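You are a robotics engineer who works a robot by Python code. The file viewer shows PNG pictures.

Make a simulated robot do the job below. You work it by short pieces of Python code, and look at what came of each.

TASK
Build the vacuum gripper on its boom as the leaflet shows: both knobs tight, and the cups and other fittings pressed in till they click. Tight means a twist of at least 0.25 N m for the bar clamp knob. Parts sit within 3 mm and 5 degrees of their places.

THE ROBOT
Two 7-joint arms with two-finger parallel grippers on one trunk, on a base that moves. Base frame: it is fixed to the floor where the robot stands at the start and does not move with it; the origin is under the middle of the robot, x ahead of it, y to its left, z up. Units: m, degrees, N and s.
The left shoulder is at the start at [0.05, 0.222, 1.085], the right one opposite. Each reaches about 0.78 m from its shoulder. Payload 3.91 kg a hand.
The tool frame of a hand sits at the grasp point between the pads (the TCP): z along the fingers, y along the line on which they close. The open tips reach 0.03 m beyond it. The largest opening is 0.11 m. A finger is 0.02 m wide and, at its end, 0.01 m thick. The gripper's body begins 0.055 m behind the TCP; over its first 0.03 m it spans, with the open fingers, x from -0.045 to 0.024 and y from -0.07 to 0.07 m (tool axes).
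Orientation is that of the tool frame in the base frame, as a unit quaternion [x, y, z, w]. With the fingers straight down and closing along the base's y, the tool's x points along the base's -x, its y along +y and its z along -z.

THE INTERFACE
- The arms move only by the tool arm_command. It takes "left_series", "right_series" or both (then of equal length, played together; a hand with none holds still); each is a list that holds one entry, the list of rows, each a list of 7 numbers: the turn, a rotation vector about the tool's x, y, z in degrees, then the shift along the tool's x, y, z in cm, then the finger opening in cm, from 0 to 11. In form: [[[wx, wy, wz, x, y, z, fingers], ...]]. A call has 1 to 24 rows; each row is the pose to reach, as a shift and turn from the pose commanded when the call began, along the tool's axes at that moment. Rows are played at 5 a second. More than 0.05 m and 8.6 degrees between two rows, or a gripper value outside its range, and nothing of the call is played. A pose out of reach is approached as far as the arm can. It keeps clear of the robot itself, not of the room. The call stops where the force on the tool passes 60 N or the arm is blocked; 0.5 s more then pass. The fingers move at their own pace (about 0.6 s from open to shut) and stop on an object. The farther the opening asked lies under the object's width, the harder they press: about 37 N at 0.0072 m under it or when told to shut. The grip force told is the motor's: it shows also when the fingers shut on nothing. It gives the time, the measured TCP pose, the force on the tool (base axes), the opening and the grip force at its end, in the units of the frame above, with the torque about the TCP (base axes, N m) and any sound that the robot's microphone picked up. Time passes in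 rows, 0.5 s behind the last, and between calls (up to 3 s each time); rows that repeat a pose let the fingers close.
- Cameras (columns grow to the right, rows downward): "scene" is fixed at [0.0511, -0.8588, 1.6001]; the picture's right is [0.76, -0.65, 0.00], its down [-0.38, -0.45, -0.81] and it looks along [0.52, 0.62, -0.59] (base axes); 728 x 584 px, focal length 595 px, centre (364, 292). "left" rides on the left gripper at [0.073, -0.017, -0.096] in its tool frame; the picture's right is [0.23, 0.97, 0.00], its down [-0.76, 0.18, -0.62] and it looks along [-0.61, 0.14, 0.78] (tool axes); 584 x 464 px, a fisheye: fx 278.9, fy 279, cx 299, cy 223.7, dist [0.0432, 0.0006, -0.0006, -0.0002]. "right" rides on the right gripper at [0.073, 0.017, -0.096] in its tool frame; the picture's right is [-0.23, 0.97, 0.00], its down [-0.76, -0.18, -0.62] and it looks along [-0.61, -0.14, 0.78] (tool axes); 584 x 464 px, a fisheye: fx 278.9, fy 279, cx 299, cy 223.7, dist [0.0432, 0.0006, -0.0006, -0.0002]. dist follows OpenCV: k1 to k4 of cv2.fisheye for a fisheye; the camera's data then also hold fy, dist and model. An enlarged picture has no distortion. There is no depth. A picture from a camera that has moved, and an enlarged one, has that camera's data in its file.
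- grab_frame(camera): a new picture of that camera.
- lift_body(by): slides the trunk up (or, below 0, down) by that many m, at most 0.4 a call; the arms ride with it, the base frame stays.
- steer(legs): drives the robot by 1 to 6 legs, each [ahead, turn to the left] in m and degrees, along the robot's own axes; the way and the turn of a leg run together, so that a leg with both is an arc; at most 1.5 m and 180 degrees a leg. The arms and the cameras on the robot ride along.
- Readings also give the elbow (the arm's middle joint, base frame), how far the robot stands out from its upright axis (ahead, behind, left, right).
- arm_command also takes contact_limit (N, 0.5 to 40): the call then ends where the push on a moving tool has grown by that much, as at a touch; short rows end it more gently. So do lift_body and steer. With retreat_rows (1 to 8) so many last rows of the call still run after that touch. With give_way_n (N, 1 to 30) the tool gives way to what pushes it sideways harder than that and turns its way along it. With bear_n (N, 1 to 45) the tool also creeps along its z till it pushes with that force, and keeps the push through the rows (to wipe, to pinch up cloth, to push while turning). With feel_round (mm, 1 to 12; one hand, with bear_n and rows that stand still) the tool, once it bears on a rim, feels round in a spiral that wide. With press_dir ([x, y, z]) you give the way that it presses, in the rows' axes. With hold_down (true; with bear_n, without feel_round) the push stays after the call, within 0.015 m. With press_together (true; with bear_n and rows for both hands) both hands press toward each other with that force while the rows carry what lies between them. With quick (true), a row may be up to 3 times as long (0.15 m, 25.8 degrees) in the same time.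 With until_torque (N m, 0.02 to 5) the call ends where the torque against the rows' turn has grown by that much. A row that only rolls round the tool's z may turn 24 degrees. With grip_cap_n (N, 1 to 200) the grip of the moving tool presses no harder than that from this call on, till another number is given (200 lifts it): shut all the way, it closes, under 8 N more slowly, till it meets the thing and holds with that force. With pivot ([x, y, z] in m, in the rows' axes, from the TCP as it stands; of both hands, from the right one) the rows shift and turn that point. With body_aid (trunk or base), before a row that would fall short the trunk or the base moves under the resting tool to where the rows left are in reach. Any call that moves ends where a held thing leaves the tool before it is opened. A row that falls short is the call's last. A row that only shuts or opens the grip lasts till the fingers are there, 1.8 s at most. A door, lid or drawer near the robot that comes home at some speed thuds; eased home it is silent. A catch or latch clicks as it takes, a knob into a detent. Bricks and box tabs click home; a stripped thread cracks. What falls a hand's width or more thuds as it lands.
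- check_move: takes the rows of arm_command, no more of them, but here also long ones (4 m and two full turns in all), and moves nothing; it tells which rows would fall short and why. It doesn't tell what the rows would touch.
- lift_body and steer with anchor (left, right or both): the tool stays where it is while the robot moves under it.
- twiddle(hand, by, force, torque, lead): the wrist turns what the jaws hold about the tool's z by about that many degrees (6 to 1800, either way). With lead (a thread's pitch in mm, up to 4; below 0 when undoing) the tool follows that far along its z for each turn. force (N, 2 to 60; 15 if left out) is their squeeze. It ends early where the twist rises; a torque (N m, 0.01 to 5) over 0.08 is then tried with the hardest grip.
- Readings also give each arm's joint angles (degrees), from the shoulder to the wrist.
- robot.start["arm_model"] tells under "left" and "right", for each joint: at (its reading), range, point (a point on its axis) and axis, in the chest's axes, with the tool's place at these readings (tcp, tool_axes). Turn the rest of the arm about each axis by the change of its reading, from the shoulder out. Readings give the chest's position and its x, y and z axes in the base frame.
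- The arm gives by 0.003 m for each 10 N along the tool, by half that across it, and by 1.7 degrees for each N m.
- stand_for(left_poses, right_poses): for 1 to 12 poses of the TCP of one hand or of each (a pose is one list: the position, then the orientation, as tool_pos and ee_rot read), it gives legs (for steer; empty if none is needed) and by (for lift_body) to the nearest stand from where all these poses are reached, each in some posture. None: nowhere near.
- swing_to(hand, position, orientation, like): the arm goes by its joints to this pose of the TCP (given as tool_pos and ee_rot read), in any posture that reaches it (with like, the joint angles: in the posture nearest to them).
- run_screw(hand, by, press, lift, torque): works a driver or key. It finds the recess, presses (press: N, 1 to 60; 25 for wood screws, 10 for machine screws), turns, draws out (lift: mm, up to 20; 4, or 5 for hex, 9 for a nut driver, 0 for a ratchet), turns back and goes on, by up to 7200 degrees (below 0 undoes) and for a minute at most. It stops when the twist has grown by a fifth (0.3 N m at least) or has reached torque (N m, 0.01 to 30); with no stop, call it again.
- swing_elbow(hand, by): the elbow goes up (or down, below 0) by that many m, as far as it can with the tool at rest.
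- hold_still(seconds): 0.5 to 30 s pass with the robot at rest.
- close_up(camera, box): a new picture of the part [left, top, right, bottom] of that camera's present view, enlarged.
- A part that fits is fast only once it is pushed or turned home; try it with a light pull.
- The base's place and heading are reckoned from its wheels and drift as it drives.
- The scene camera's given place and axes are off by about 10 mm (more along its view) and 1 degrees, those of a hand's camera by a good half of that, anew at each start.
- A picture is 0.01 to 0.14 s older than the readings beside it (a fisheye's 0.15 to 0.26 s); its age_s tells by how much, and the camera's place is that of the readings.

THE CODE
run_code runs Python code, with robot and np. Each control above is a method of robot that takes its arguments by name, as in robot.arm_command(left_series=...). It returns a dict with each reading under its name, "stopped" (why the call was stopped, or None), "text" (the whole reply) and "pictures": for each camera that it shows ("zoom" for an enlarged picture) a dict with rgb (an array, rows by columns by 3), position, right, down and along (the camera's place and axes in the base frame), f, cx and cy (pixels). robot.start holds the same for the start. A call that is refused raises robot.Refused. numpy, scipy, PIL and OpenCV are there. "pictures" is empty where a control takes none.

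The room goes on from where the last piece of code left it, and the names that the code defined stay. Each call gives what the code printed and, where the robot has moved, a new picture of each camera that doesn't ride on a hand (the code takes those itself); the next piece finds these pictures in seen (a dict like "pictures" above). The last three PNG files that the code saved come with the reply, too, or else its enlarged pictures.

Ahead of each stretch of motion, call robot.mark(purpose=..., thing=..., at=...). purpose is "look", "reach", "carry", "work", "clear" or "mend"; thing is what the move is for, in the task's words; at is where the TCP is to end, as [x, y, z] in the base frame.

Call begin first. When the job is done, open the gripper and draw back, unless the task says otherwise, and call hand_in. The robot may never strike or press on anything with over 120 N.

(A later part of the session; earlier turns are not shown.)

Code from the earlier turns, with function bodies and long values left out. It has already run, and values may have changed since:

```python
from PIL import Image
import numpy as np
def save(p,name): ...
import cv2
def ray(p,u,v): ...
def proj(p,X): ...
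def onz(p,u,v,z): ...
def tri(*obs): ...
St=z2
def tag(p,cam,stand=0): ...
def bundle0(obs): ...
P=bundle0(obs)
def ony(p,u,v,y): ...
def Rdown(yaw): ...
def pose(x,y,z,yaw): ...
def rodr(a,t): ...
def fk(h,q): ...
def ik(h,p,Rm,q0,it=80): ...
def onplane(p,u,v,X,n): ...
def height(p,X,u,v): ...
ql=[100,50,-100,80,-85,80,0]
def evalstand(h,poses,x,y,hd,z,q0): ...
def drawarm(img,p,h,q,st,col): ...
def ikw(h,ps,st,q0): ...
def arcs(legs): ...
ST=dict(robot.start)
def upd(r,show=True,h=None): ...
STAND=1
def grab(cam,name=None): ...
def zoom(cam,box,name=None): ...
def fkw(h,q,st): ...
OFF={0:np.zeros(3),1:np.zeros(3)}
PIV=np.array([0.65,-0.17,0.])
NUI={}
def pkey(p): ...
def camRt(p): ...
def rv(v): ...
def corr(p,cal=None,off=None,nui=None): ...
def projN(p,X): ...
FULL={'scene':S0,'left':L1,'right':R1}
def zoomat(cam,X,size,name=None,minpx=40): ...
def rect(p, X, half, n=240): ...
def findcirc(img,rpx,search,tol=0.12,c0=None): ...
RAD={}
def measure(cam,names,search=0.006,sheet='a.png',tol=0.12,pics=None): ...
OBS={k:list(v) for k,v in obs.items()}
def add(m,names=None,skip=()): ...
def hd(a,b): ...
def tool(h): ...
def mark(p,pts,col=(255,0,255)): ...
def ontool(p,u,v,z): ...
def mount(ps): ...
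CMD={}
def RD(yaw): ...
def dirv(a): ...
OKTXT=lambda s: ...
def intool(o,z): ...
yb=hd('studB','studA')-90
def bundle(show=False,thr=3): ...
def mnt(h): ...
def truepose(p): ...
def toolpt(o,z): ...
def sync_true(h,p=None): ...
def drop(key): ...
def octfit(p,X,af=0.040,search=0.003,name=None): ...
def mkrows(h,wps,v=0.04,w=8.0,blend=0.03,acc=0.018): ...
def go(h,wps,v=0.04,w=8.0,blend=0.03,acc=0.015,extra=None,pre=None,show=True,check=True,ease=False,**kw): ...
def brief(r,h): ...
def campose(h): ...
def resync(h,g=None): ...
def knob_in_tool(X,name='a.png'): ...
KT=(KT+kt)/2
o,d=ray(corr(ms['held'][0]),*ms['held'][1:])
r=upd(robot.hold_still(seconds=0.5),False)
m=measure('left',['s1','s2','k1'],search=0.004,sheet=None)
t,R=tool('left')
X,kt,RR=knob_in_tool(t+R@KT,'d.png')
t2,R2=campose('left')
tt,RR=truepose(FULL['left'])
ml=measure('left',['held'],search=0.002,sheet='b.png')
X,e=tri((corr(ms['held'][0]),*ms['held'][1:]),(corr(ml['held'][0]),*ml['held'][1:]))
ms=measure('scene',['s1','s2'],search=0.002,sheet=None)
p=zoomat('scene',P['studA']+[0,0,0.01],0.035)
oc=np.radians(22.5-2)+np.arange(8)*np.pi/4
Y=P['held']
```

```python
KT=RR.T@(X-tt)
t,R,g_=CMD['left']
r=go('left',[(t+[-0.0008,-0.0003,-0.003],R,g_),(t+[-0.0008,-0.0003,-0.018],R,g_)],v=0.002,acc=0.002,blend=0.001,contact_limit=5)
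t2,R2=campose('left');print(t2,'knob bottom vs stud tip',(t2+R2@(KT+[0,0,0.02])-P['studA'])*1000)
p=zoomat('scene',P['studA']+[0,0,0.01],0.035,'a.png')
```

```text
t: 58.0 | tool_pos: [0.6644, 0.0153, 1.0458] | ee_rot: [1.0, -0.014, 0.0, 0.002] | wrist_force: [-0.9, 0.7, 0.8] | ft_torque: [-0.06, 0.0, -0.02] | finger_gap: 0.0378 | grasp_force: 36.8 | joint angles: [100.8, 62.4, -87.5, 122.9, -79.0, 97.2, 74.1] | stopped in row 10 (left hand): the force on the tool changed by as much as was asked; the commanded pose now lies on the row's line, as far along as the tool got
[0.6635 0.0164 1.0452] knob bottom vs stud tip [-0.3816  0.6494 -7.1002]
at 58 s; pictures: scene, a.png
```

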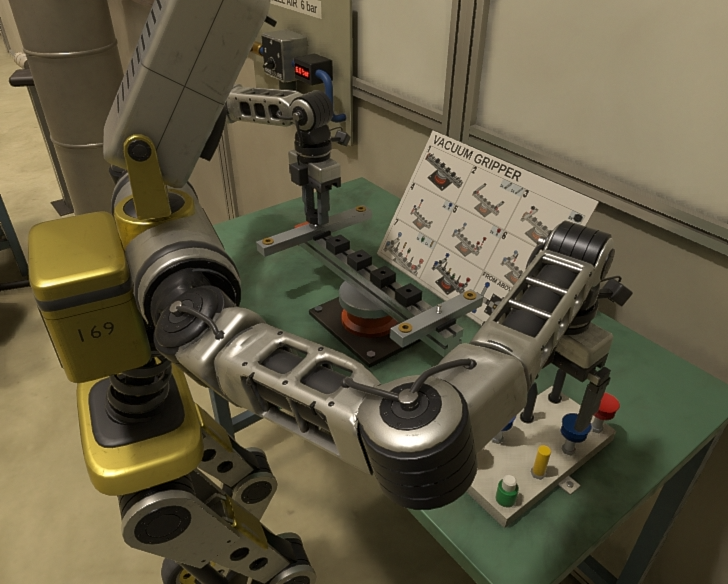

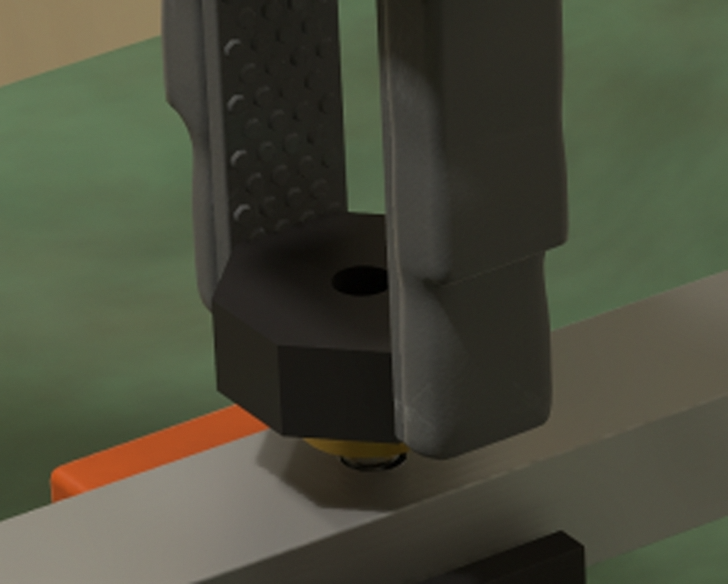

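```python
def knob_z(st,z,sheet='a.png'):
    P['held']=np.array([P[st][0],P[st][1],z]);ml=measure('left',['held'],search=0.004,sheet=sheet)
    o,d=ray(corr(ml['held'][0]),*ml['held'][1:]);s=((P[st]-o)[:2]@d[:2])/(d[:2]@d[:2]);X=o+s*d
    print('knob top',X,'in tool (x=0)',toolpt(ml['held'],0.0113));return X
X0=knob_z('studA',1.034)
robot.mark(purpose='work',thing='knob',at=list(CMD['left'][0]-[0,0,0.007]))
r=upd(robot.twiddle(hand='left',by=720,force=15,torque=0.4,lead=1.25),False);brief(r,'left')
X1=knob_z('studA',1.032);save(FULL['left'],'b.png');p=zoomat('scene',P['studA']+[0,0,0.01],0.035,'c.png')
```

```text
held     d mm [-0.45  0.78] r 4.32 score 0.62
knob top [0.6639 0.017  1.0344] in tool (x=0) [ 0.0001 -0.0005  0.0113]
t: 83.4 | tool_pos: [0.6637, 0.0153, 1.0422] | ee_rot: [0.019, 1.0, 0.004, -0.005] | wrist_force: [0.4, -0.4, -0.2] | mean force: [0.1, 0.35, 0.48] | ft_torque: [0.01, 0.04, 0.0] | finger_gap: 0.0583 | grasp_force: 0.1 | joint angles: [69.5, 55.9, -51.3, 122.9, -87.6, 114.7, -104.1] | fingers rolled: 720.0 | strokes: 5
held     d mm [-1.58  0.33] r 4.31 score 0.99
knob top [0.6639 0.0168 1.0298] in tool (x=0) [ 0.0015 -0.0007  0.0113]
at 83 s; pictures: scene, a.png, b.png, c.png
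```

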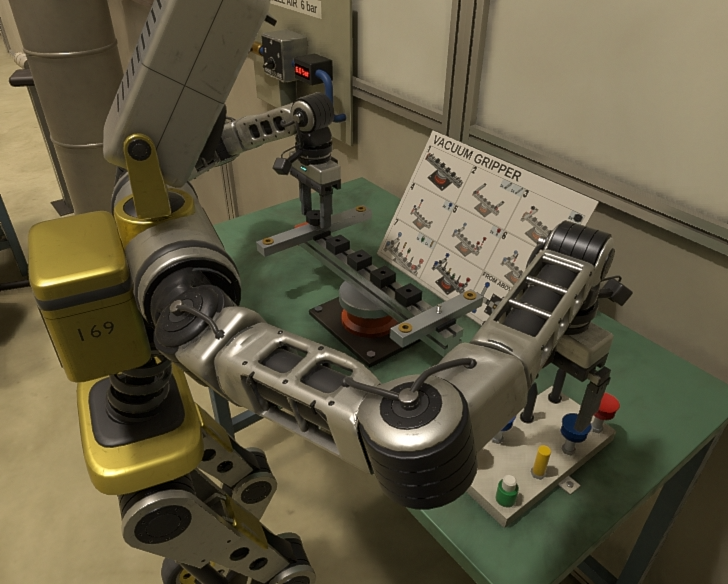

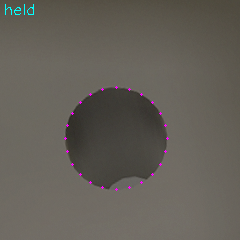

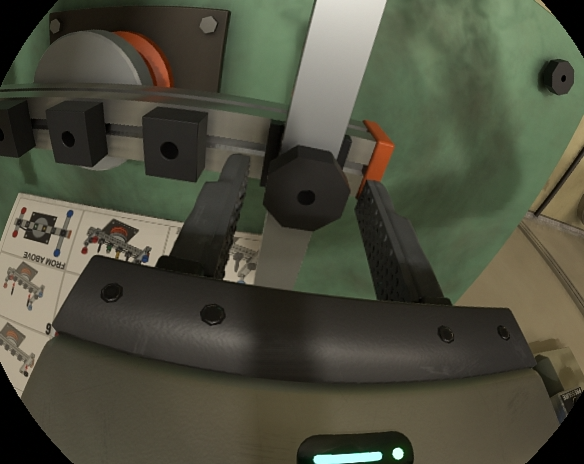

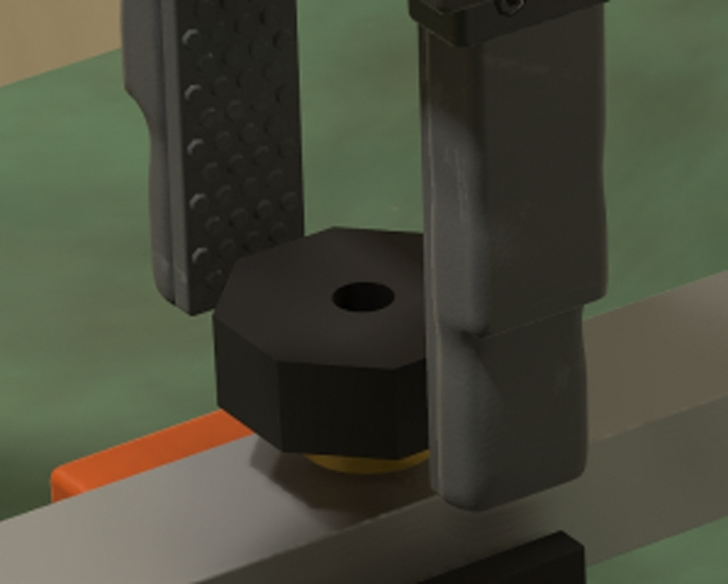

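```python
print(ST['left_elbow'])
r=upd(robot.twiddle(hand='left',by=1800,force=15,torque=0.4,lead=1.25),False);brief(r,'left');print(ST['left_elbow'])
FULL['left']=grab('left','b.png');p=zoomat('scene',P['studA']+[0,0,0.01],0.035,'c.png')
```

```text
[0.5908, 0.266, 1.1182]
t: 123.4 | tool_pos: [0.6642, 0.0156, 1.0383] | ee_rot: [-0.48, 0.877, 0.001, -0.002] | wrist_force: [-0.2, 0.0, 0.0] | mean force: [-0.27, -0.39, 0.22] | ft_torque: [0.03, 0.01, -0.01] | finger_gap: 0.058 | grasp_force: 0.0 | joint angles: [68.9, 56.7, -51.5, 123.4, -88.2, 113.4, -45.0] | fingers rolled: 724.0 | strokes: 6 | stopped: the twist at the wrist rose to the torque asked for
[0.5879, 0.2723, 1.1146]
at 123 s; pictures: scene, b.png, c.png
```

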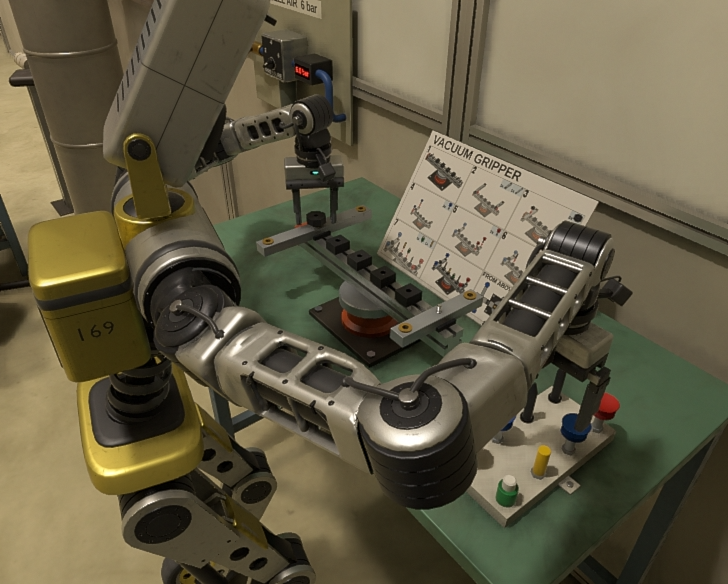

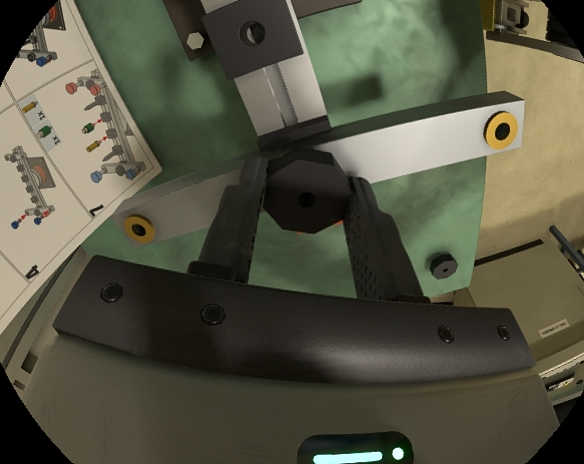

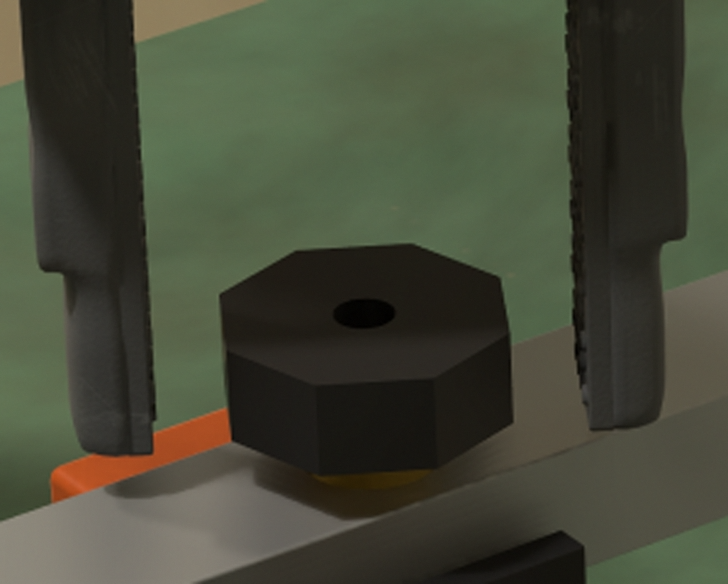

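```python
P['LN']=P['studA']-0.1125*dirv(yb)+[0,0,-0.012];P['LF']=P['studA']+0.1125*dirv(yb)+[0,0,-0.012]
P['SN']=P['studB']-0.0722*dirv(yb)+[0,0,-0.012];P['SF']=P['studB']+0.0722*dirv(yb)+[0,0,-0.012]
for k in ('LN','LF','SN','SF'): RAD[k]=0.011
P['kA']=P['studA']+[0,0,0.007];RAD['kA']=0.0043
ms=measure('scene',['LN','LF','kA'],search=0.008,sheet='a.png');ml=measure('left',['LN','LF','kA','s1','k1'],search=0.008,sheet='b.png')
add(ms);add(ml);bundle(['LN','LF','kA','studA']);print('bar heading',hd('LN','LF'),yb)
p=zoomat('scene',P['studA']-[0,0,0.01],0.03)
X=np.array([P['studA'][0],P['studA'][1],(P['LN'][2]+P['LF'][2])/2-0.003]);im=rect(p,X,0.02,600)
im=np.clip((im/255.)**0.5*300,0,255).astype(np.uint8).copy()
for rr in (0.009,0.010): 
    for a in np.linspace(0,2*np.pi,40): cv2.circle(im,(int(300+rr/0.04*600*np.cos(a)),int(300+rr/0.04*600*np.sin(a))),1,(255,0,255),-1)
Image.fromarray(im).save('c.png')
```

```text
LN       d mm [1.43 1.44] r 11.00 score 0.87
LF       d mm [ 1.08 -0.01] r 10.98 score 0.71
kA       d mm [1.05 1.04] r 4.23 score 0.89
LN       d mm [-1.78 -0.44] r 11.13 score 1.21
LF       d mm [ 0.88 -1.99] r 11.16 score 0.86
kA       d mm [-0.74 -0.72] r 4.41 score 0.59
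s1       d mm [-0.87 -1.82] r 5.68 score 0.98
k1       d mm [-2.07  0.06] r 4.27 score 1.31
rms 0.52 outliers []
scene [-0.6 -2.  -3.2  3.   5.9 -3.5] +- [1.8 2.  1.9 1.8 2.  1.9]
left [-3.   2.4  0.5 -1.8 -5.9 10.6] +- [0.2 1.  1.4 1.  0.8 0.8]
right [-0.5  1.1  8.8 -6.  -3.5  5. ] +- [0.3 1.  1.4 1.9 1.6 1.2]
tip [ 9.9424 56.6125 26.328 ] off {0: array([-0. ,  9.4, 14.7]), 1: array([0., 0., 0.])} nui max 2.5
studA    [0.6638 0.0159 1.0207] [0.3 0.3 1.7] 5
LN       [0.5521 0.0204 1.0095] [0.4 0.5 1.7] 2
LF       [0.7762 0.0103 1.0096] [0.9 0.6 1.8] 2
kA       [0.6637 0.0155 1.0287] [0.4 0.6 1.8] 2
bar heading -2.5778872288480947 -2.190099261189232
at 123 s; pictures: a.png, b.png, c.png
```

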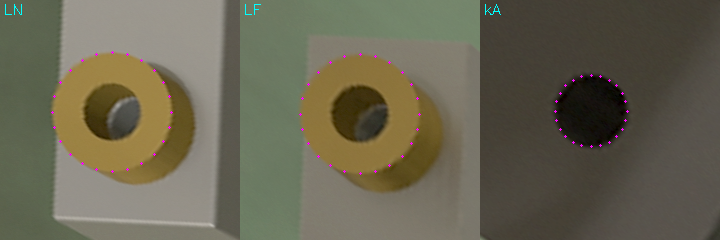

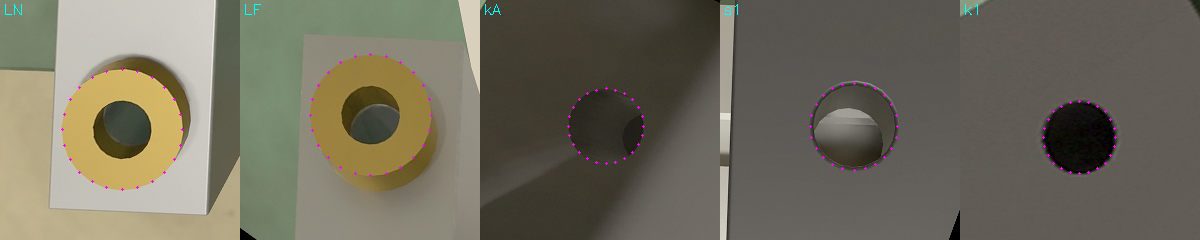

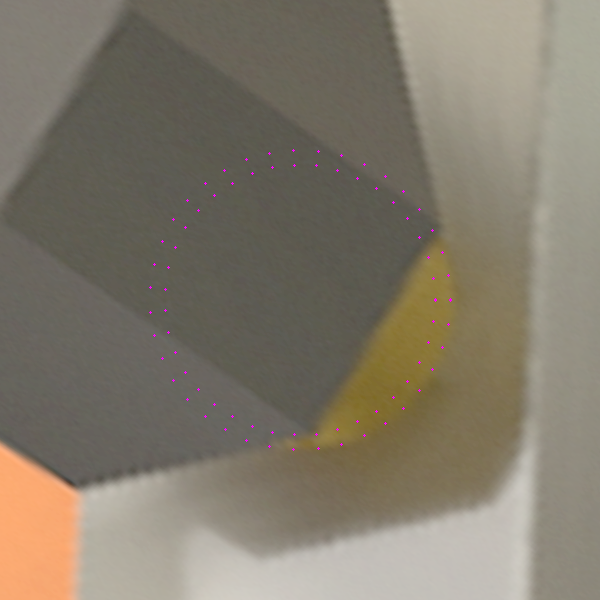

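```python
resync('left',0.058);t,R,g_=CMD['left']
robot.mark(purpose='clear',thing='knob',at=list(t+[0,0,0.03]))
r=go('left',[(t+[0,0,0.03],R,0.058)])
g=P['k1']+[0,0,0.0115];yk=180-13.9
robot.mark(purpose='reach',thing='second knob',at=list(g))
r=go('left',[([0.64,0.12,1.075],RD(105),0.058),(g+[0,0,0.11],RD(yk-4),0.058),(g+[0,0,0.03],RD(yk),0.058)],blend=0.06,v=0.04,ease=True)
print(ST['left_elbow'])
m=measure('left',['k1'],search=0.004,sheet='a.png');save(FULL['left'],'b.png');print(truepose(FULL['left'])[0],CMD['left'][0])
X,kt,RR=knob_in_tool(onz(corr(m['k1'][0]),*m['k1'][1:],P['k1'][2]),'c.png')
```

```text
t: 124.4 | tool_pos: [0.6636, 0.0168, 1.0682] | ee_rot: [-0.48, 0.877, 0.002, -0.002] | wrist_force: [-0.1, -0.1, 0.1] | ft_torque: [0.03, -0.02, 0.0] | finger_gap: 0.058 | grasp_force: 0.1 | joint angles: [79.6, 57.9, -57.8, 121.7, -81.8, 112.9, -44.3]
t: 128.5 | tool_pos: [0.5374, 0.2921, 0.9288] | ee_rot: [0.992, -0.123, -0.002, 0.001] | wrist_force: [0.6, -0.6, 0.7] | ft_torque: [-0.01, 0.03, 0.0] | finger_gap: 0.058 | grasp_force: 0.1 | joint angles: [73.4, 127.1, -92.9, 131.0, -92.9, 71.5, 4.5]
[0.2748, 0.3574, 1.2157]
k1       d mm [1.54 2.05] r 4.27 score 1.39
[0.5376 0.2918 0.929 ] [0.5386 0.2908 0.9289]
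knob [0.543  0.2927 0.8912] angle -14.3 in tool [ 5.11 -2.31 37.79]
at 129 s; pictures: scene, a.png, b.png, c.png
```

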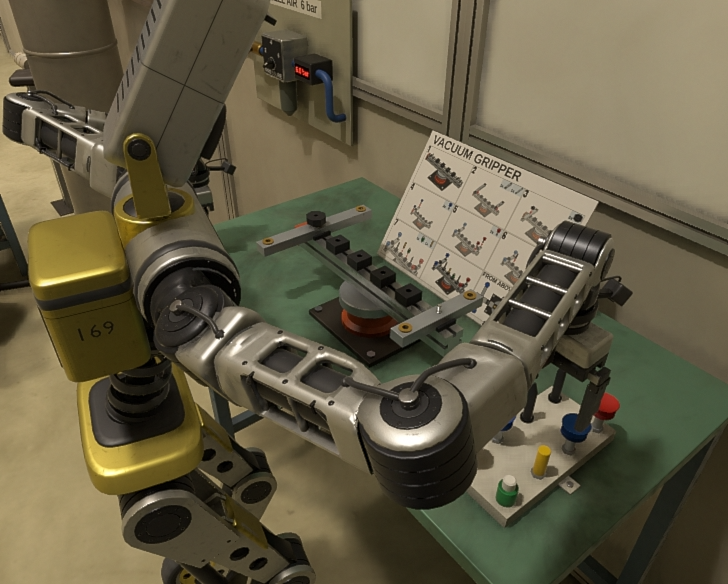

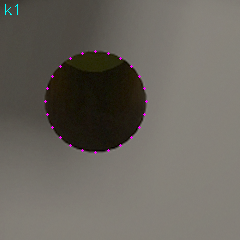

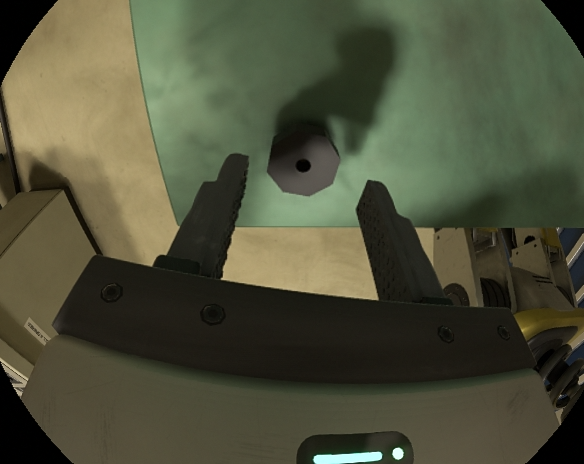

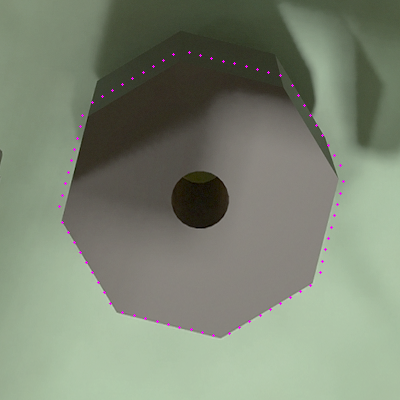

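```python
t,R,g_=CMD['left']
r=go('left',[(t+[0.0014,0.0,-0.030],R,0.056)],acc=0.012,extra=[0.0])
t,R=tool('left');P['held']=t+R@[0,0,0.0113];m=measure('left',['held'],search=0.003,sheet='a.png');KT=toolpt(m['held'],0.0113);print(KT,campose('left')[0]);save(FULL['left'],'b.png')
```

```text
t: 130.2 | tool_pos: [0.54, 0.2912, 0.8995] | ee_rot: [0.992, -0.123, -0.002, 0.001] | wrist_force: [-0.2, 0.4, 0.2] | ft_torque: [0.03, 0.02, 0.0] | finger_gap: 0.0379 | grasp_force: 37.1 | joint angles: [73.5, 124.3, -99.3, 129.4, -97.5, 66.6, 6.1]
held     d mm [-0.13  1.51] r 4.28 score 1.31
[ 0.0001 -0.0004  0.0113] [0.5391 0.2923 0.8988]
at 130 s; pictures: scene, a.png, b.png
```

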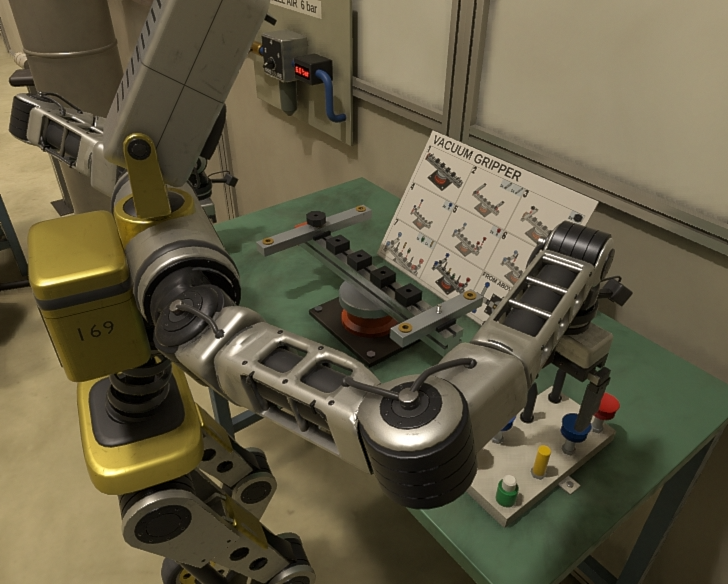

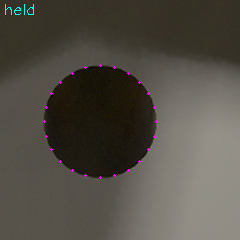

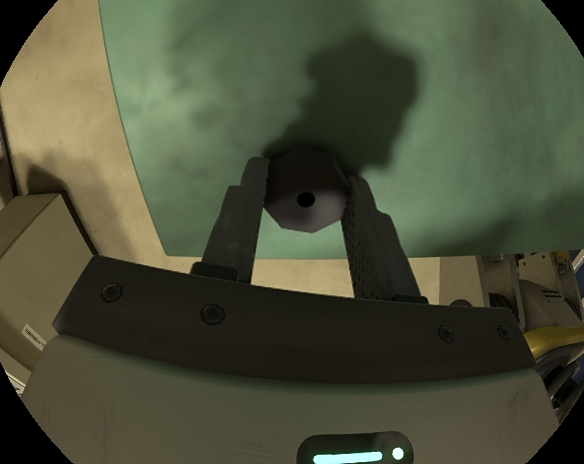

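```python
resync('left');t,R,g_=CMD['left'];Rk=RD(200)
tgt=P['studB']-Rk@(KT+[0,0,0.022])
robot.mark(purpose='carry',thing='second knob',at=list(tgt-[0,0,0.009]))
r=go('left',[(t+[0,0,0.08],R,0.0),([0.66,0.12,1.092],RD(178),0.0),(tgt+[0.002,0.03,0.034],Rk,0.0),(tgt+[0,0,0.005],Rk,0.0)],blend=[0.05,0.07,0.02],v=0.042,acc=0.013)
def settle(h): brief(upd(robot.hold_still(seconds=0.5),False),h)
if not r['stopped']:
    settle('left');print(ST['left_elbow'])
    m=measure('left',['s4','s3','red1','blue1'],search=0.004,sheet='a.png');save(FULL['left'],'b.png');add(m);bundle(['studB'])
    tt,RR=truepose(FULL['left']);P['held']=tt+RR@KT;print(P['held'],NUI[pkey(FULL['left'])]*1000)
    ml=measure('left',['held'],search=0.002,sheet=None);ms=measure('scene',['held'],search=0.005,sheet='c.png')
    X,e=tri((corr(ms['held'][0]),*ms['held'][1:]),(corr(ml['held'][0]),*ml['held'][1:]));print(X,e,RR.T@(X-tt))
    print('to go',(P['studB']-(X+RR@[0,0,0.022]))*1000)
```

```text
t: 135.1 | tool_pos: [0.6527, -0.3448, 1.0572] | ee_rot: [0.984, 0.177, 0.003, -0.002] | wrist_force: [0.5, -0.5, -0.2] | ft_torque: [-0.01, -0.01, -0.01] | finger_gap: 0.0379 | grasp_force: 37.0 | joint angles: [100.6, -9.7, -88.0, 63.5, -80.9, 95.1, 108.4]
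t: 135.6 | tool_pos: [0.6527, -0.3444, 1.0575] | ee_rot: [0.984, 0.177, 0.002, -0.002] | wrist_force: [0.8, 0.7, 0.2] | mean force: [-0.05, 0.31, -0.82] | ft_torque: [-0.02, 0.0, -0.01] | finger_gap: 0.0379 | grasp_force: 37.1 | joint angles: [100.6, -9.6, -88.0, 63.6, -80.9, 95.1, 108.4]
[0.6216, -0.0583, 1.2208]
s4       d mm [-0.91  0.61] r 5.76 score 1.22
s3       d mm [-0.64  0.99] r 5.26 score 1.00
red1     d mm [-4.2  -0.46] r 23.21 score 0.26
blue1    d mm [-1.33 -0.56] r 21.15 score 0.90
rms 0.86 outliers [('blue1', ('left', 1), 3.8), ('red1', ('left', 1), 9.7)]
scene [-0.7 -2.4 -3.2  2.7  5.9 -3.3] +- [1.8 2.  1.9 1.8 2.  1.9]
left [-3.   2.4  0.6 -1.3 -5.7 10.5] +- [0.2 1.  1.4 1.  0.8 0.8]
right [-0.5  1.1  8.7 -6.4 -3.9  5.1] +- [0.3 1.  1.4 1.9 1.6 1.2]
tip [ 9.9429 56.6178 26.3536] off {0: array([ 0. ,  9.5, 14.6]), 1: array([0., 0., 0.])} nui max 2.5
studB    [ 0.6503 -0.344   1.0207] [0.4 0.4 1.7] 4
[ 0.6531 -0.3441  1.0466] [ 0.4231 -0.434   0.5182  2.1449  1.911  -1.3561]
held     d mm [0.04 0.03] r 4.29 score 1.44
held     d mm [-0.61 -0.37] r 4.28 score 0.94
[ 0.6529 -0.3441  1.0463] [0.1, 0.1] [-0.0001 -0.0004  0.0117]
to go [-2.7868  0.0238 -3.5754]
at 136 s; pictures: scene, a.png, b.png, c.png
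```

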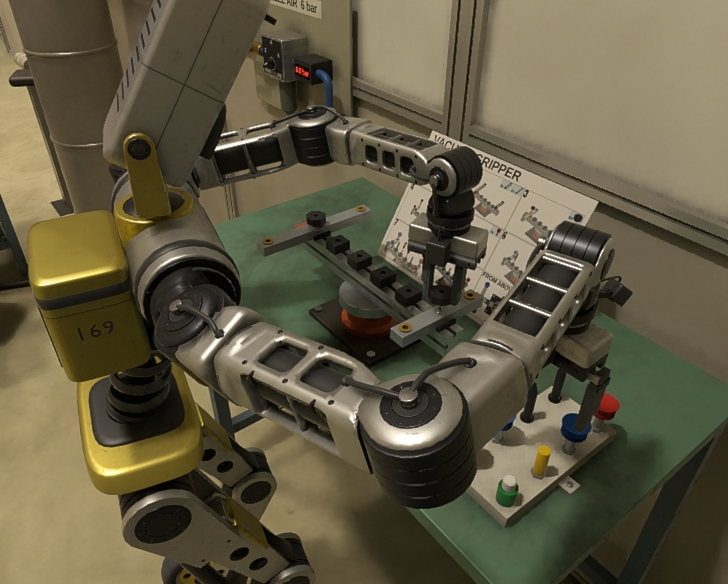

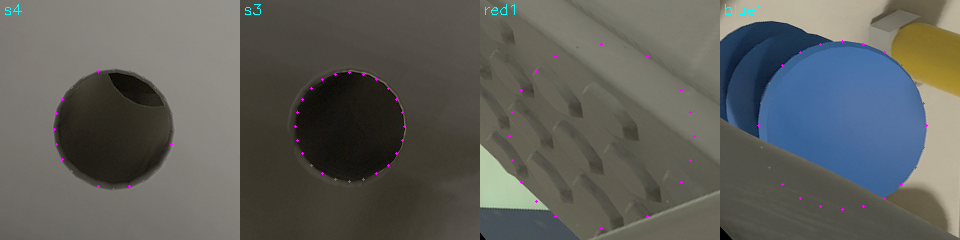

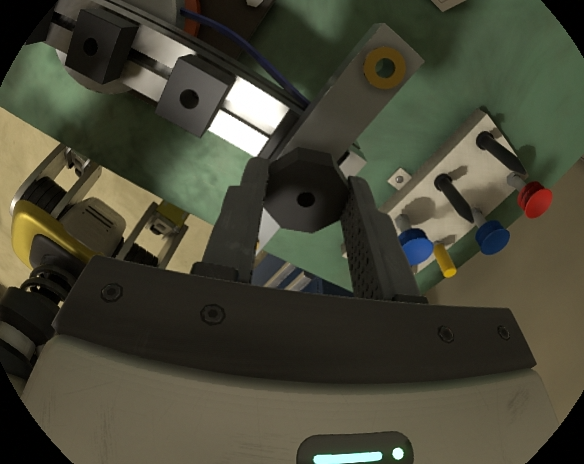

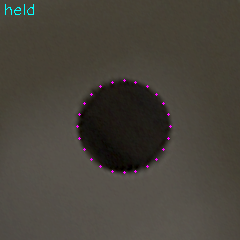

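```python
for k in ('red1','blue1'): OBS[k]=OBS[k][:-1]
m=measure('left',['red2','blue2'],search=0.003,sheet=None);add(m);bundle()
X,e=tri((corr(ms['held'][0]),*ms['held'][1:]),(corr(ml['held'][0]),*ml['held'][1:]));tt,RR=truepose(FULL['left']);KT=RR.T@(X-tt)
d=P['studB']-(X+RR@[0,0,0.022]);print(d*1000,KT)
assert np.hypot(*d[:2])<0.004
t,R,g_=CMD['left']
r=go('left',[(t+[d[0],d[1],-0.001],R,g_),(t+[d[0],d[1],d[2]-0.013],R,g_)],v=0.002,acc=0.002,blend=0.001,contact_limit=5)
t2,R2=campose('left');print(t2,'knob bottom vs stud tip',(t2+R2@(KT+[0,0,0.022])-P['studB'])*1000)
p=zoomat('scene',P['studB']+[0,0,0.01],0.035,'a.png')
```

```text
red2     d mm [0.9  0.84] r 20.96 score 1.04
blue2    d mm [ 0.66 -0.13] r 21.00 score 0.95
rms 0.53 outliers [('blue2', ('right', 0), 3.3)]
scene [-0.7 -2.3 -3.   2.8  5.9 -3.3] +- [1.8 2.  1.9 1.8 2.  1.9]
left [-3.   2.4  0.6 -1.4 -5.9 10.7] +- [0.2 1.  1.4 1.  0.8 0.8]
right [-0.5  1.2  8.9 -5.7 -3.6  4.9] +- [0.3 1.  1.4 1.8 1.6 1.2]
tip [ 9.9332 56.5695 26.3264] off {0: array([ 0. ,  9.4, 14.8]), 1: array([0., 0., 0.])} nui max 2.5
[-2.6265  0.0425 -3.6403] [-0.0001 -0.0003  0.0117]
t: 138.0 | tool_pos: [0.6506, -0.3443, 1.0457] | ee_rot: [0.984, 0.177, 0.002, -0.003] | wrist_force: [2.4, 2.5, -0.4] | ft_torque: [0.01, 0.04, -0.03] | finger_gap: 0.0379 | grasp_force: 36.9 | joint angles: [99.4, -9.5, -88.8, 64.7, -81.5, 94.0, 109.2] | stopped in row 10 (left hand): the force on the tool changed by as much as was asked; the commanded pose now lies on the row's line, as far along as the tool got
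[ 0.65   -0.3439  1.0455] knob bottom vs stud tip [-0.3209  0.5953 -8.8682]
at 138 s; pictures: scene, a.png
```

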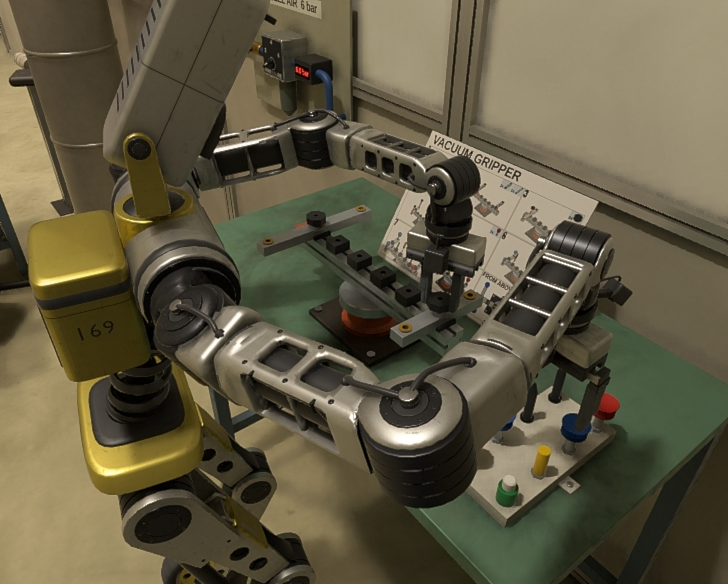

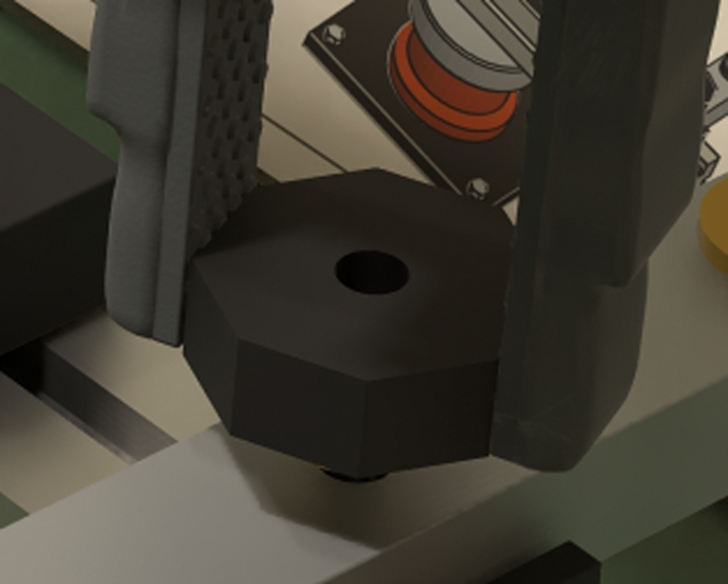

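```python
robot.mark(purpose='work',thing='second knob',at=list(CMD['left'][0]-[0,0,0.0055]))
r=upd(robot.twiddle(hand='left',by=1800,force=15,torque=0.4,lead=1.25),False);brief(r,'left');print(ST['left_elbow'])
FULL['left']=grab('left','b.png');p=zoomat('scene',P['studB']+[0,0,0.01],0.035,'c.png')
P['kB']=P['studB']+[0,0,0.008];RAD['kB']=0.0043
P['SN'][2]=P['SF'][2]=P['LN'][2]
ms=measure('scene',['SN','SF','kB'],search=0.006,sheet='a.png')
```

```text
t: 205.6 | tool_pos: [0.65, -0.3449, 1.0387] | ee_rot: [0.776, -0.63, 0.0, -0.002] | wrist_force: [0.2, -0.1, 0.6] | mean force: [-0.08, -0.17, 0.19] | ft_torque: [0.02, 0.0, 0.02] | finger_gap: 0.0582 | grasp_force: 0.1 | joint angles: [99.1, -9.4, -89.8, 65.3, -81.5, 92.9, 11.1] | fingers rolled: 1446.0 | strokes: 11 | stopped: the twist at the wrist rose to the torque asked for
[0.6275, -0.0581, 1.212]
SN       d mm [-0.09 -0.23] r 10.96 score 0.95
SF       d mm [-0.44 -0.62] r 10.96 score 0.80
kB       d mm [-0.01 -0.25] r 4.26 score 0.99
at 206 s; pictures: scene, b.png, c.png, a.png
```

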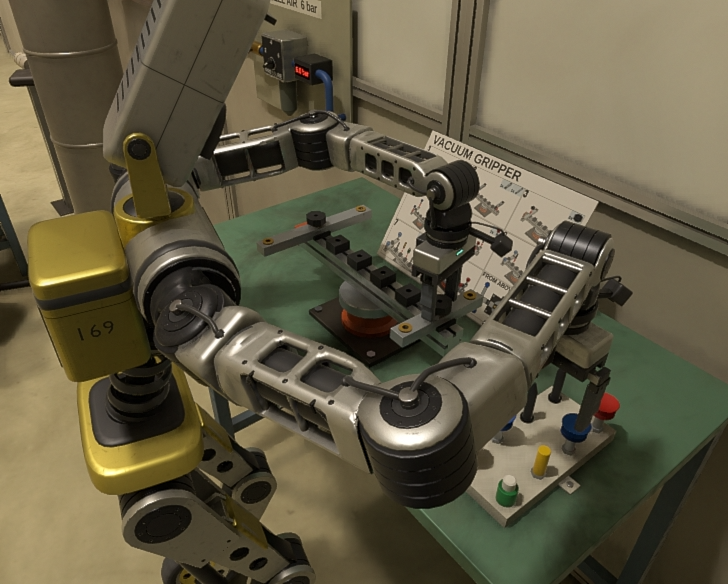

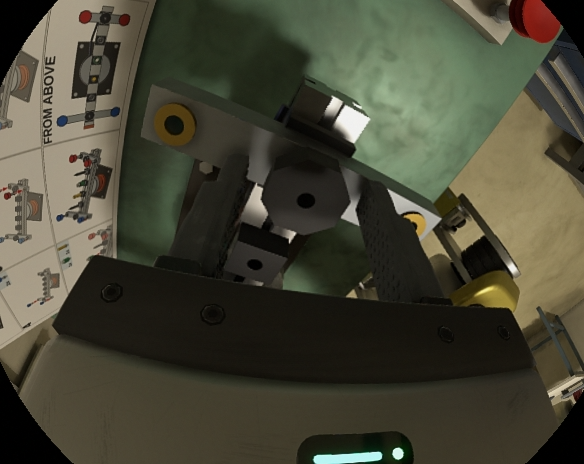

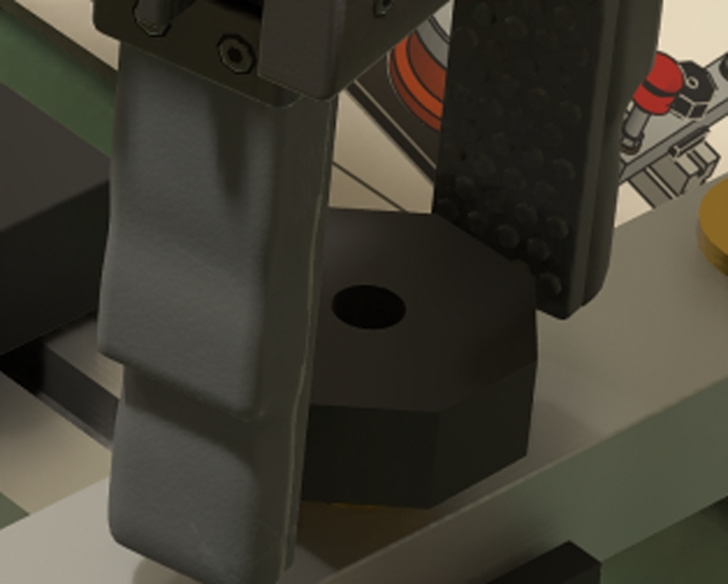

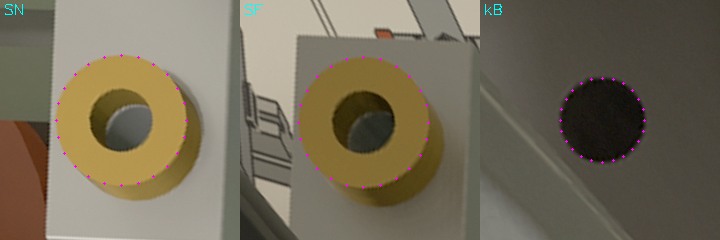

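```python
ml=measure('left',['SF','kB','s4'],search=0.004,sheet='a.png');add(ms);add(ml);bundle(['SF','kB','kA'])
FULL['right']=grab('right')
cSt=corr(St)
for k,uv in (('pin1',(322,217)),('pin2',(412,155)),('yel',(361,399)),('blue2',(458,320)),('grn',(254,485))): print(k,P[k],height(cSt,P[k],*uv))
rp=[('blue1',pose(0.609,-0.523,0.95,180)),('grn',pose(0.536,-0.60,0.92,180)),('red1',pose(0.539,-0.52,0.95,180)),('red1up',pose(0.539,-0.52,1.10,180)),('red2',pose(0.746,-0.608,0.95,180)),('LF',pose(0.776,0.01,1.11,195)),('LN',pose(0.552,0.02,1.11,195)),('SF',pose(0.722,-0.347,1.11,195)),('SN',pose(0.578,-0.341,1.11,195)),('SNlow',pose(0.578,-0.341,1.07,195)),('s4',pose(0.654,-0.269,1.05,195))]
for h_ in (2,6,10):
    print(h_);evalstand('right',rp,0.261,-0.124,h_,1.166,ql)
```

```text
SF       d mm [-1.54 -0.46] r 11.04 score 0.82
kB       d mm [-1.51  0.18] r 4.35 score 1.37
s4       d mm [-1.27  0.48] r 5.26 score 1.20
rms 0.52 outliers [('blue2', ('right', 0), 3.4)]
scene [-0.9 -2.4 -3.   2.7  6.1 -3.2] +- [1.8 1.9 1.9 1.8 2.  1.9]
left [-3.   2.4  0.7 -1.4 -6.  10.8] +- [0.2 1.  1.4 1.  0.8 0.8]
right [-0.5  1.2  8.9 -5.7 -3.8  4.9] +- [0.3 1.  1.4 1.8 1.6 1.2]
tip [ 9.9327 56.5685 26.3492] off {0: array([-0. ,  9.5, 14.8]), 1: array([0., 0., 0.])} nui max 2.5
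kA       [0.6636 0.0156 1.0286] [0.4 0.6 1.8] 2
SF       [ 0.7221 -0.3474  1.0097] [0.6 0.5 1.8] 2
kB       [ 0.6499 -0.3442  1.0289] [0.4 0.4 1.7] 2
pin1 [ 0.678  -0.5249  0.9643] (np.float64(-0.0739), np.float64(1.6))
pin2 [ 0.7477 -0.5279  0.9649] (np.float64(-0.0748), np.float64(0.7))
yel [ 0.6053 -0.6025  0.9387] (np.float64(-0.0496), np.float64(2.8))
blue2 [ 0.6752 -0.605   0.9456] (np.float64(-0.0546), np.float64(1.4))
grn [ 0.5355 -0.5999  0.9278] (np.float64(-0.0415), np.float64(2.3))
2
  blue1  err   0.0 margin  27.4 [ 89.  90. -94. 117. -92.  85.  28.] elbow [ 0.35 -0.64  1.16]
  grn    err   0.0 margin  27.0 [ 78. 108. -92. 117. -93.  76.  11.] elbow [ 0.26 -0.64  1.18]
  red1   err   0.0 margin  13.8 [ 81. 104. -89. 130. -93.  83.  29.] elbow [ 0.28 -0.64  1.17]
  red1up err   0.0 margin   5.2 [ 76. 100. -50. 125. -73. 110.  31.] elbow [ 0.3  -0.64  1.19]
  red2   err   0.0 margin  31.1 [  93.   68. -100.   70.  -87.   84.    4.] elbow [ 0.46 -0.61  1.17]
  LF     err  77.4 margin   0.0 [106. -23. -94.   9. -75. 102.  28.] elbow [ 0.57 -0.2   1.24]
  LN     err   0.0 margin  13.7 [123.  -9. -94.  87. -57.  83.  80.] elbow [ 0.56 -0.27  1.32]
  SF     err   0.0 margin  21.7 [ 122.   47. -109.   95.  -68.   93.   32.] elbow [ 0.51 -0.54  1.28]
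  SN     err   0.0 margin  15.8 [ 129.   63. -103.  128.  -63.   97.   52.] elbow [ 0.45 -0.6   1.26]
  SNlow  err   0.0 margin  12.2 [ 121.   65. -103.  132.  -70.   93.   53.] elbow [ 0.45 -0.6   1.24]
  s4     err   0.0 margin  29.3 [ 115.   44. -105.  114.  -73.   86.   54.] elbow [ 0.53 -0.53  1.26]
6
  blue1  err   0.0 margin  24.9 [ 85.  98. -91. 119. -92.  85.  28.] elbow [ 0.35 -0.64  1.17]
  grn    err   0.0 margin  25.6 [ 75. 115. -92. 118. -92.  74.  10.] elbow [ 0.26 -0.63  1.19]
  red1   err   0.0 margin  11.8 [ 78. 111. -87. 132. -92.  81.  27.] elbow [ 0.28 -0.63  1.19]
  red1up err   0.0 margin  17.6 [ 53. 118. -37. 126. -65.  95.  23.] elbow [ 0.27 -0.62  1.26]
  red2   err   0.0 margin  30.6 [ 92.  75. -98.  74. -88.  84.   5.] elbow [ 0.46 -0.61  1.17]
  LF     err   0.0 margin   4.4 [ 108.  -19. -100.   26.  -68.   99.   36.] elbow [ 0.58 -0.2   1.25]
  LN     err   0.0 margin  17.7 [123.  -5. -94.  90. -57.  83.  83.] elbow [ 0.58 -0.27  1.32]
  SF     err   0.0 margin  19.9 [ 124.   54. -110.   99.  -69.   95.   34.] elbow [ 0.52 -0.55  1.27]
  SN     err   0.0 margin  12.8 [ 130.   69. -102.  131.  -63.  100.   54.] elbow [ 0.46 -0.6   1.24]
  SNlow  err   0.0 margin   9.1 [ 121.   71. -101.  135.  -70.   96.   55.] elbow [ 0.46 -0.6   1.22]
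  s4     err   0.0 margin  26.0 [ 115.   50. -105.  118.  -74.   87.   56.] elbow [ 0.54 -0.54  1.25]
10
  blue1  err   0.0 margin  22.8 [ 81. 105. -88. 121. -92.  83.  26.] elbow [ 0.34 -0.63  1.18]
  grn    err   0.0 margin  24.5 [ 73. 121. -93. 119. -91.  71.   8.] elbow [ 0.26 -0.62  1.21]
  red1   err   0.0 margin  10.3 [ 75. 119. -86. 134. -91.  78.  25.] elbow [ 0.28 -0.62  1.2 ]
  red1up err   0.0 margin  16.1 [ 57. 126. -44. 128. -64.  93.  20.] elbow [ 0.26 -0.6   1.27]
  red2   err   0.0 margin  30.1 [ 91.  82. -96.  77. -89.  85.   5.] elbow [ 0.46 -0.61  1.17]
  LF     err   0.0 margin  14.0 [ 110.   -9. -103.   40.  -65.   96.   43.] elbow [ 0.61 -0.22  1.26]
  LN     err   0.0 margin  21.8 [123.  -1. -95.  94. -58.  83.  86.] elbow [ 0.59 -0.26  1.32]
  SF     err   0.0 margin  17.5 [ 126.   60. -110.  103.  -71.   97.   36.] elbow [ 0.53 -0.56  1.26]
  SN     err   0.0 margin   9.9 [129.  75. -99. 134. -62. 103.  56.] elbow [ 0.47 -0.6   1.22]
  SNlow  err   0.0 margin   6.1 [120.  78. -98. 138. -70.  99.  57.] elbow [ 0.47 -0.6   1.21]
  s4     err   0.0 margin  22.4 [ 116.   56. -105.  122.  -74.   89.   58.] elbow [ 0.55 -0.54  1.24]
at 206 s; pictures: a.png
```

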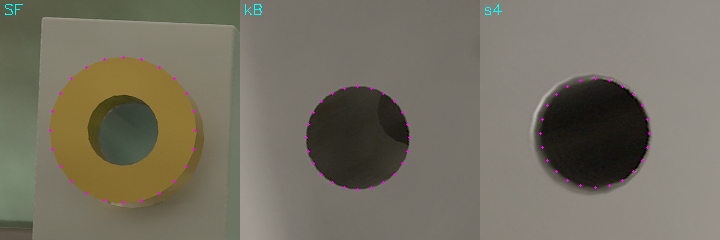

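```python
resync('left',0.058);t,R,g_=CMD['left']
robot.mark(purpose='clear',thing='second knob',at=[0.785,0.07,1.16])
r=go('left',[(t+[0,0,0.075],R,0.058),([0.785,0.07,1.16],RD(165),0.058)],blend=0.04,v=0.045)
robot.mark(purpose='reach',thing='blue cup',at=list(P['blue1']))
r=upd(robot.steer(legs=[[0.0,24.5]],anchor='right'))
```

```text
t: 209.1 | tool_pos: [0.7845, 0.0707, 1.1611] | ee_rot: [0.991, -0.13, 0.001, -0.001] | wrist_force: [-0.3, 0.3, 0.1] | ft_torque: [-0.01, 0.03, 0.02] | finger_gap: 0.0582 | grasp_force: 0.0 | joint angles: [118.2, 53.4, -95.9, 84.9, -74.7, 108.2, 32.4]
t: 213.2
left_tool_pos: [0.6675, 0.2594, 1.1618]
left_ee_rot: [0.998, 0.07, 0.0, -0.002]
left_wrist_force: [0.5, 0.8, -0.3]
left_ft_torque: [-0.01, 0.04, -0.01]
left_finger_gap: 0.0582
left_grasp_force: 0.0
left_joint angles: [117.9, 53.2, -95.4, 84.6, -74.8, 108.4, 32.2]
left_elbow: [0.4103, 0.3543, 1.2564]
right_tool_pos: [0.569, -0.598, 1.0704]
right_ee_rot: [1.0, -0.011, 0.002, 0.001]
right_wrist_force: [0.2, 0.0, 0.0]
right_ft_torque: [0.01, 0.01, 0.01]
right_finger_gap: 0.11
right_grasp_force: 0.1
right_joint angles: [111.2, 110.2, -85.7, 112.9, -87.4, 115.0, 13.0]
right_elbow: [0.3083, -0.6313, 1.1376]
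trunk travel left (down, up): [-0.408, 0.074]
robot x, y, heading: [0.2634, -0.1243, 8.9]
stands out: [0.561, 0.293, 0.512, 0.586]
chest position: [0.2618, -0.1236, 1.166]
chest axes: [[0.9884, 0.1522, 0.0], [-0.1522, 0.9884, 0.0], [0.0, 0.0, 1.0]]
at 213 s; pictures: scene
```

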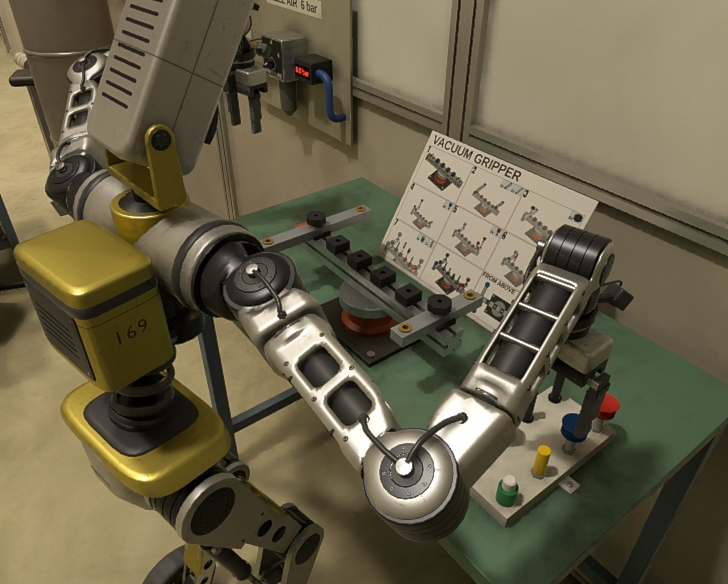

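```python
settle('right')
def newstand(n,ang,c):
    global STAND
    Rz=rv(np.array([0,0,np.radians(ang)]));c=np.array([c[0],c[1],0])
    for k in P: P[k]=Rz@(P[k]-c)+c
    for s in OFF:
        o=OFF[s];t=Rz@(PIV+[o[0],o[1],0]-c)+c-PIV;OFF[s]=np.array([t[0],t[1],o[2]+np.radians(ang)])
    OFF[n]=np.zeros(3);STAND=n
newstand(2,-1.4,[0.262,-0.124])
for k in ('lb_far','sb_far'): OBS.pop(k,None)
mR=measure('right','red1 blue1 yel grn'.split(),search=0.006,sheet='a.png')
mL=measure('left','LN LF kA s1 s2 SF SN'.split(),search=0.006,sheet='b.png');save(FULL['left'],'c.png')
```

```text
t: 213.7 | tool_pos: [0.5691, -0.5979, 1.0703] | ee_rot: [1.0, -0.011, 0.001, 0.001] | wrist_force: [0.4, 0.0, -0.4] | mean force: [-0.23, 0.03, 0.08] | ft_torque: [-0.02, 0.01, -0.02] | finger_gap: 0.11 | grasp_force: 0.0 | joint angles: [111.2, 110.2, -85.7, 112.9, -87.4, 115.0, 13.0]
red1     d mm [5.37 2.81] r 20.98 score 1.21
blue1    d mm [5.71 3.72] r 20.95 score 1.16
yel      d mm [6.11 3.45] r 8.44 score 1.09
grn      d mm [5.98 2.56] r 9.05 score 1.06
LN       d mm [-2.45  4.86] r 10.98 score 0.75
LF       d mm [1.51 5.99] r 9.40 score 0.30
kA       d mm [-2.03  6.73] r 4.30 score 1.20
s1       d mm [-1.13  5.91] r 5.58 score 0.85
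s2       d mm [-0.08  6.07] r 5.50 score 0.72
SF not in view
SN       d mm [2.71 5.19] r 10.99 score 0.77
at 214 s; pictures: scene, a.png, b.png, c.png
```

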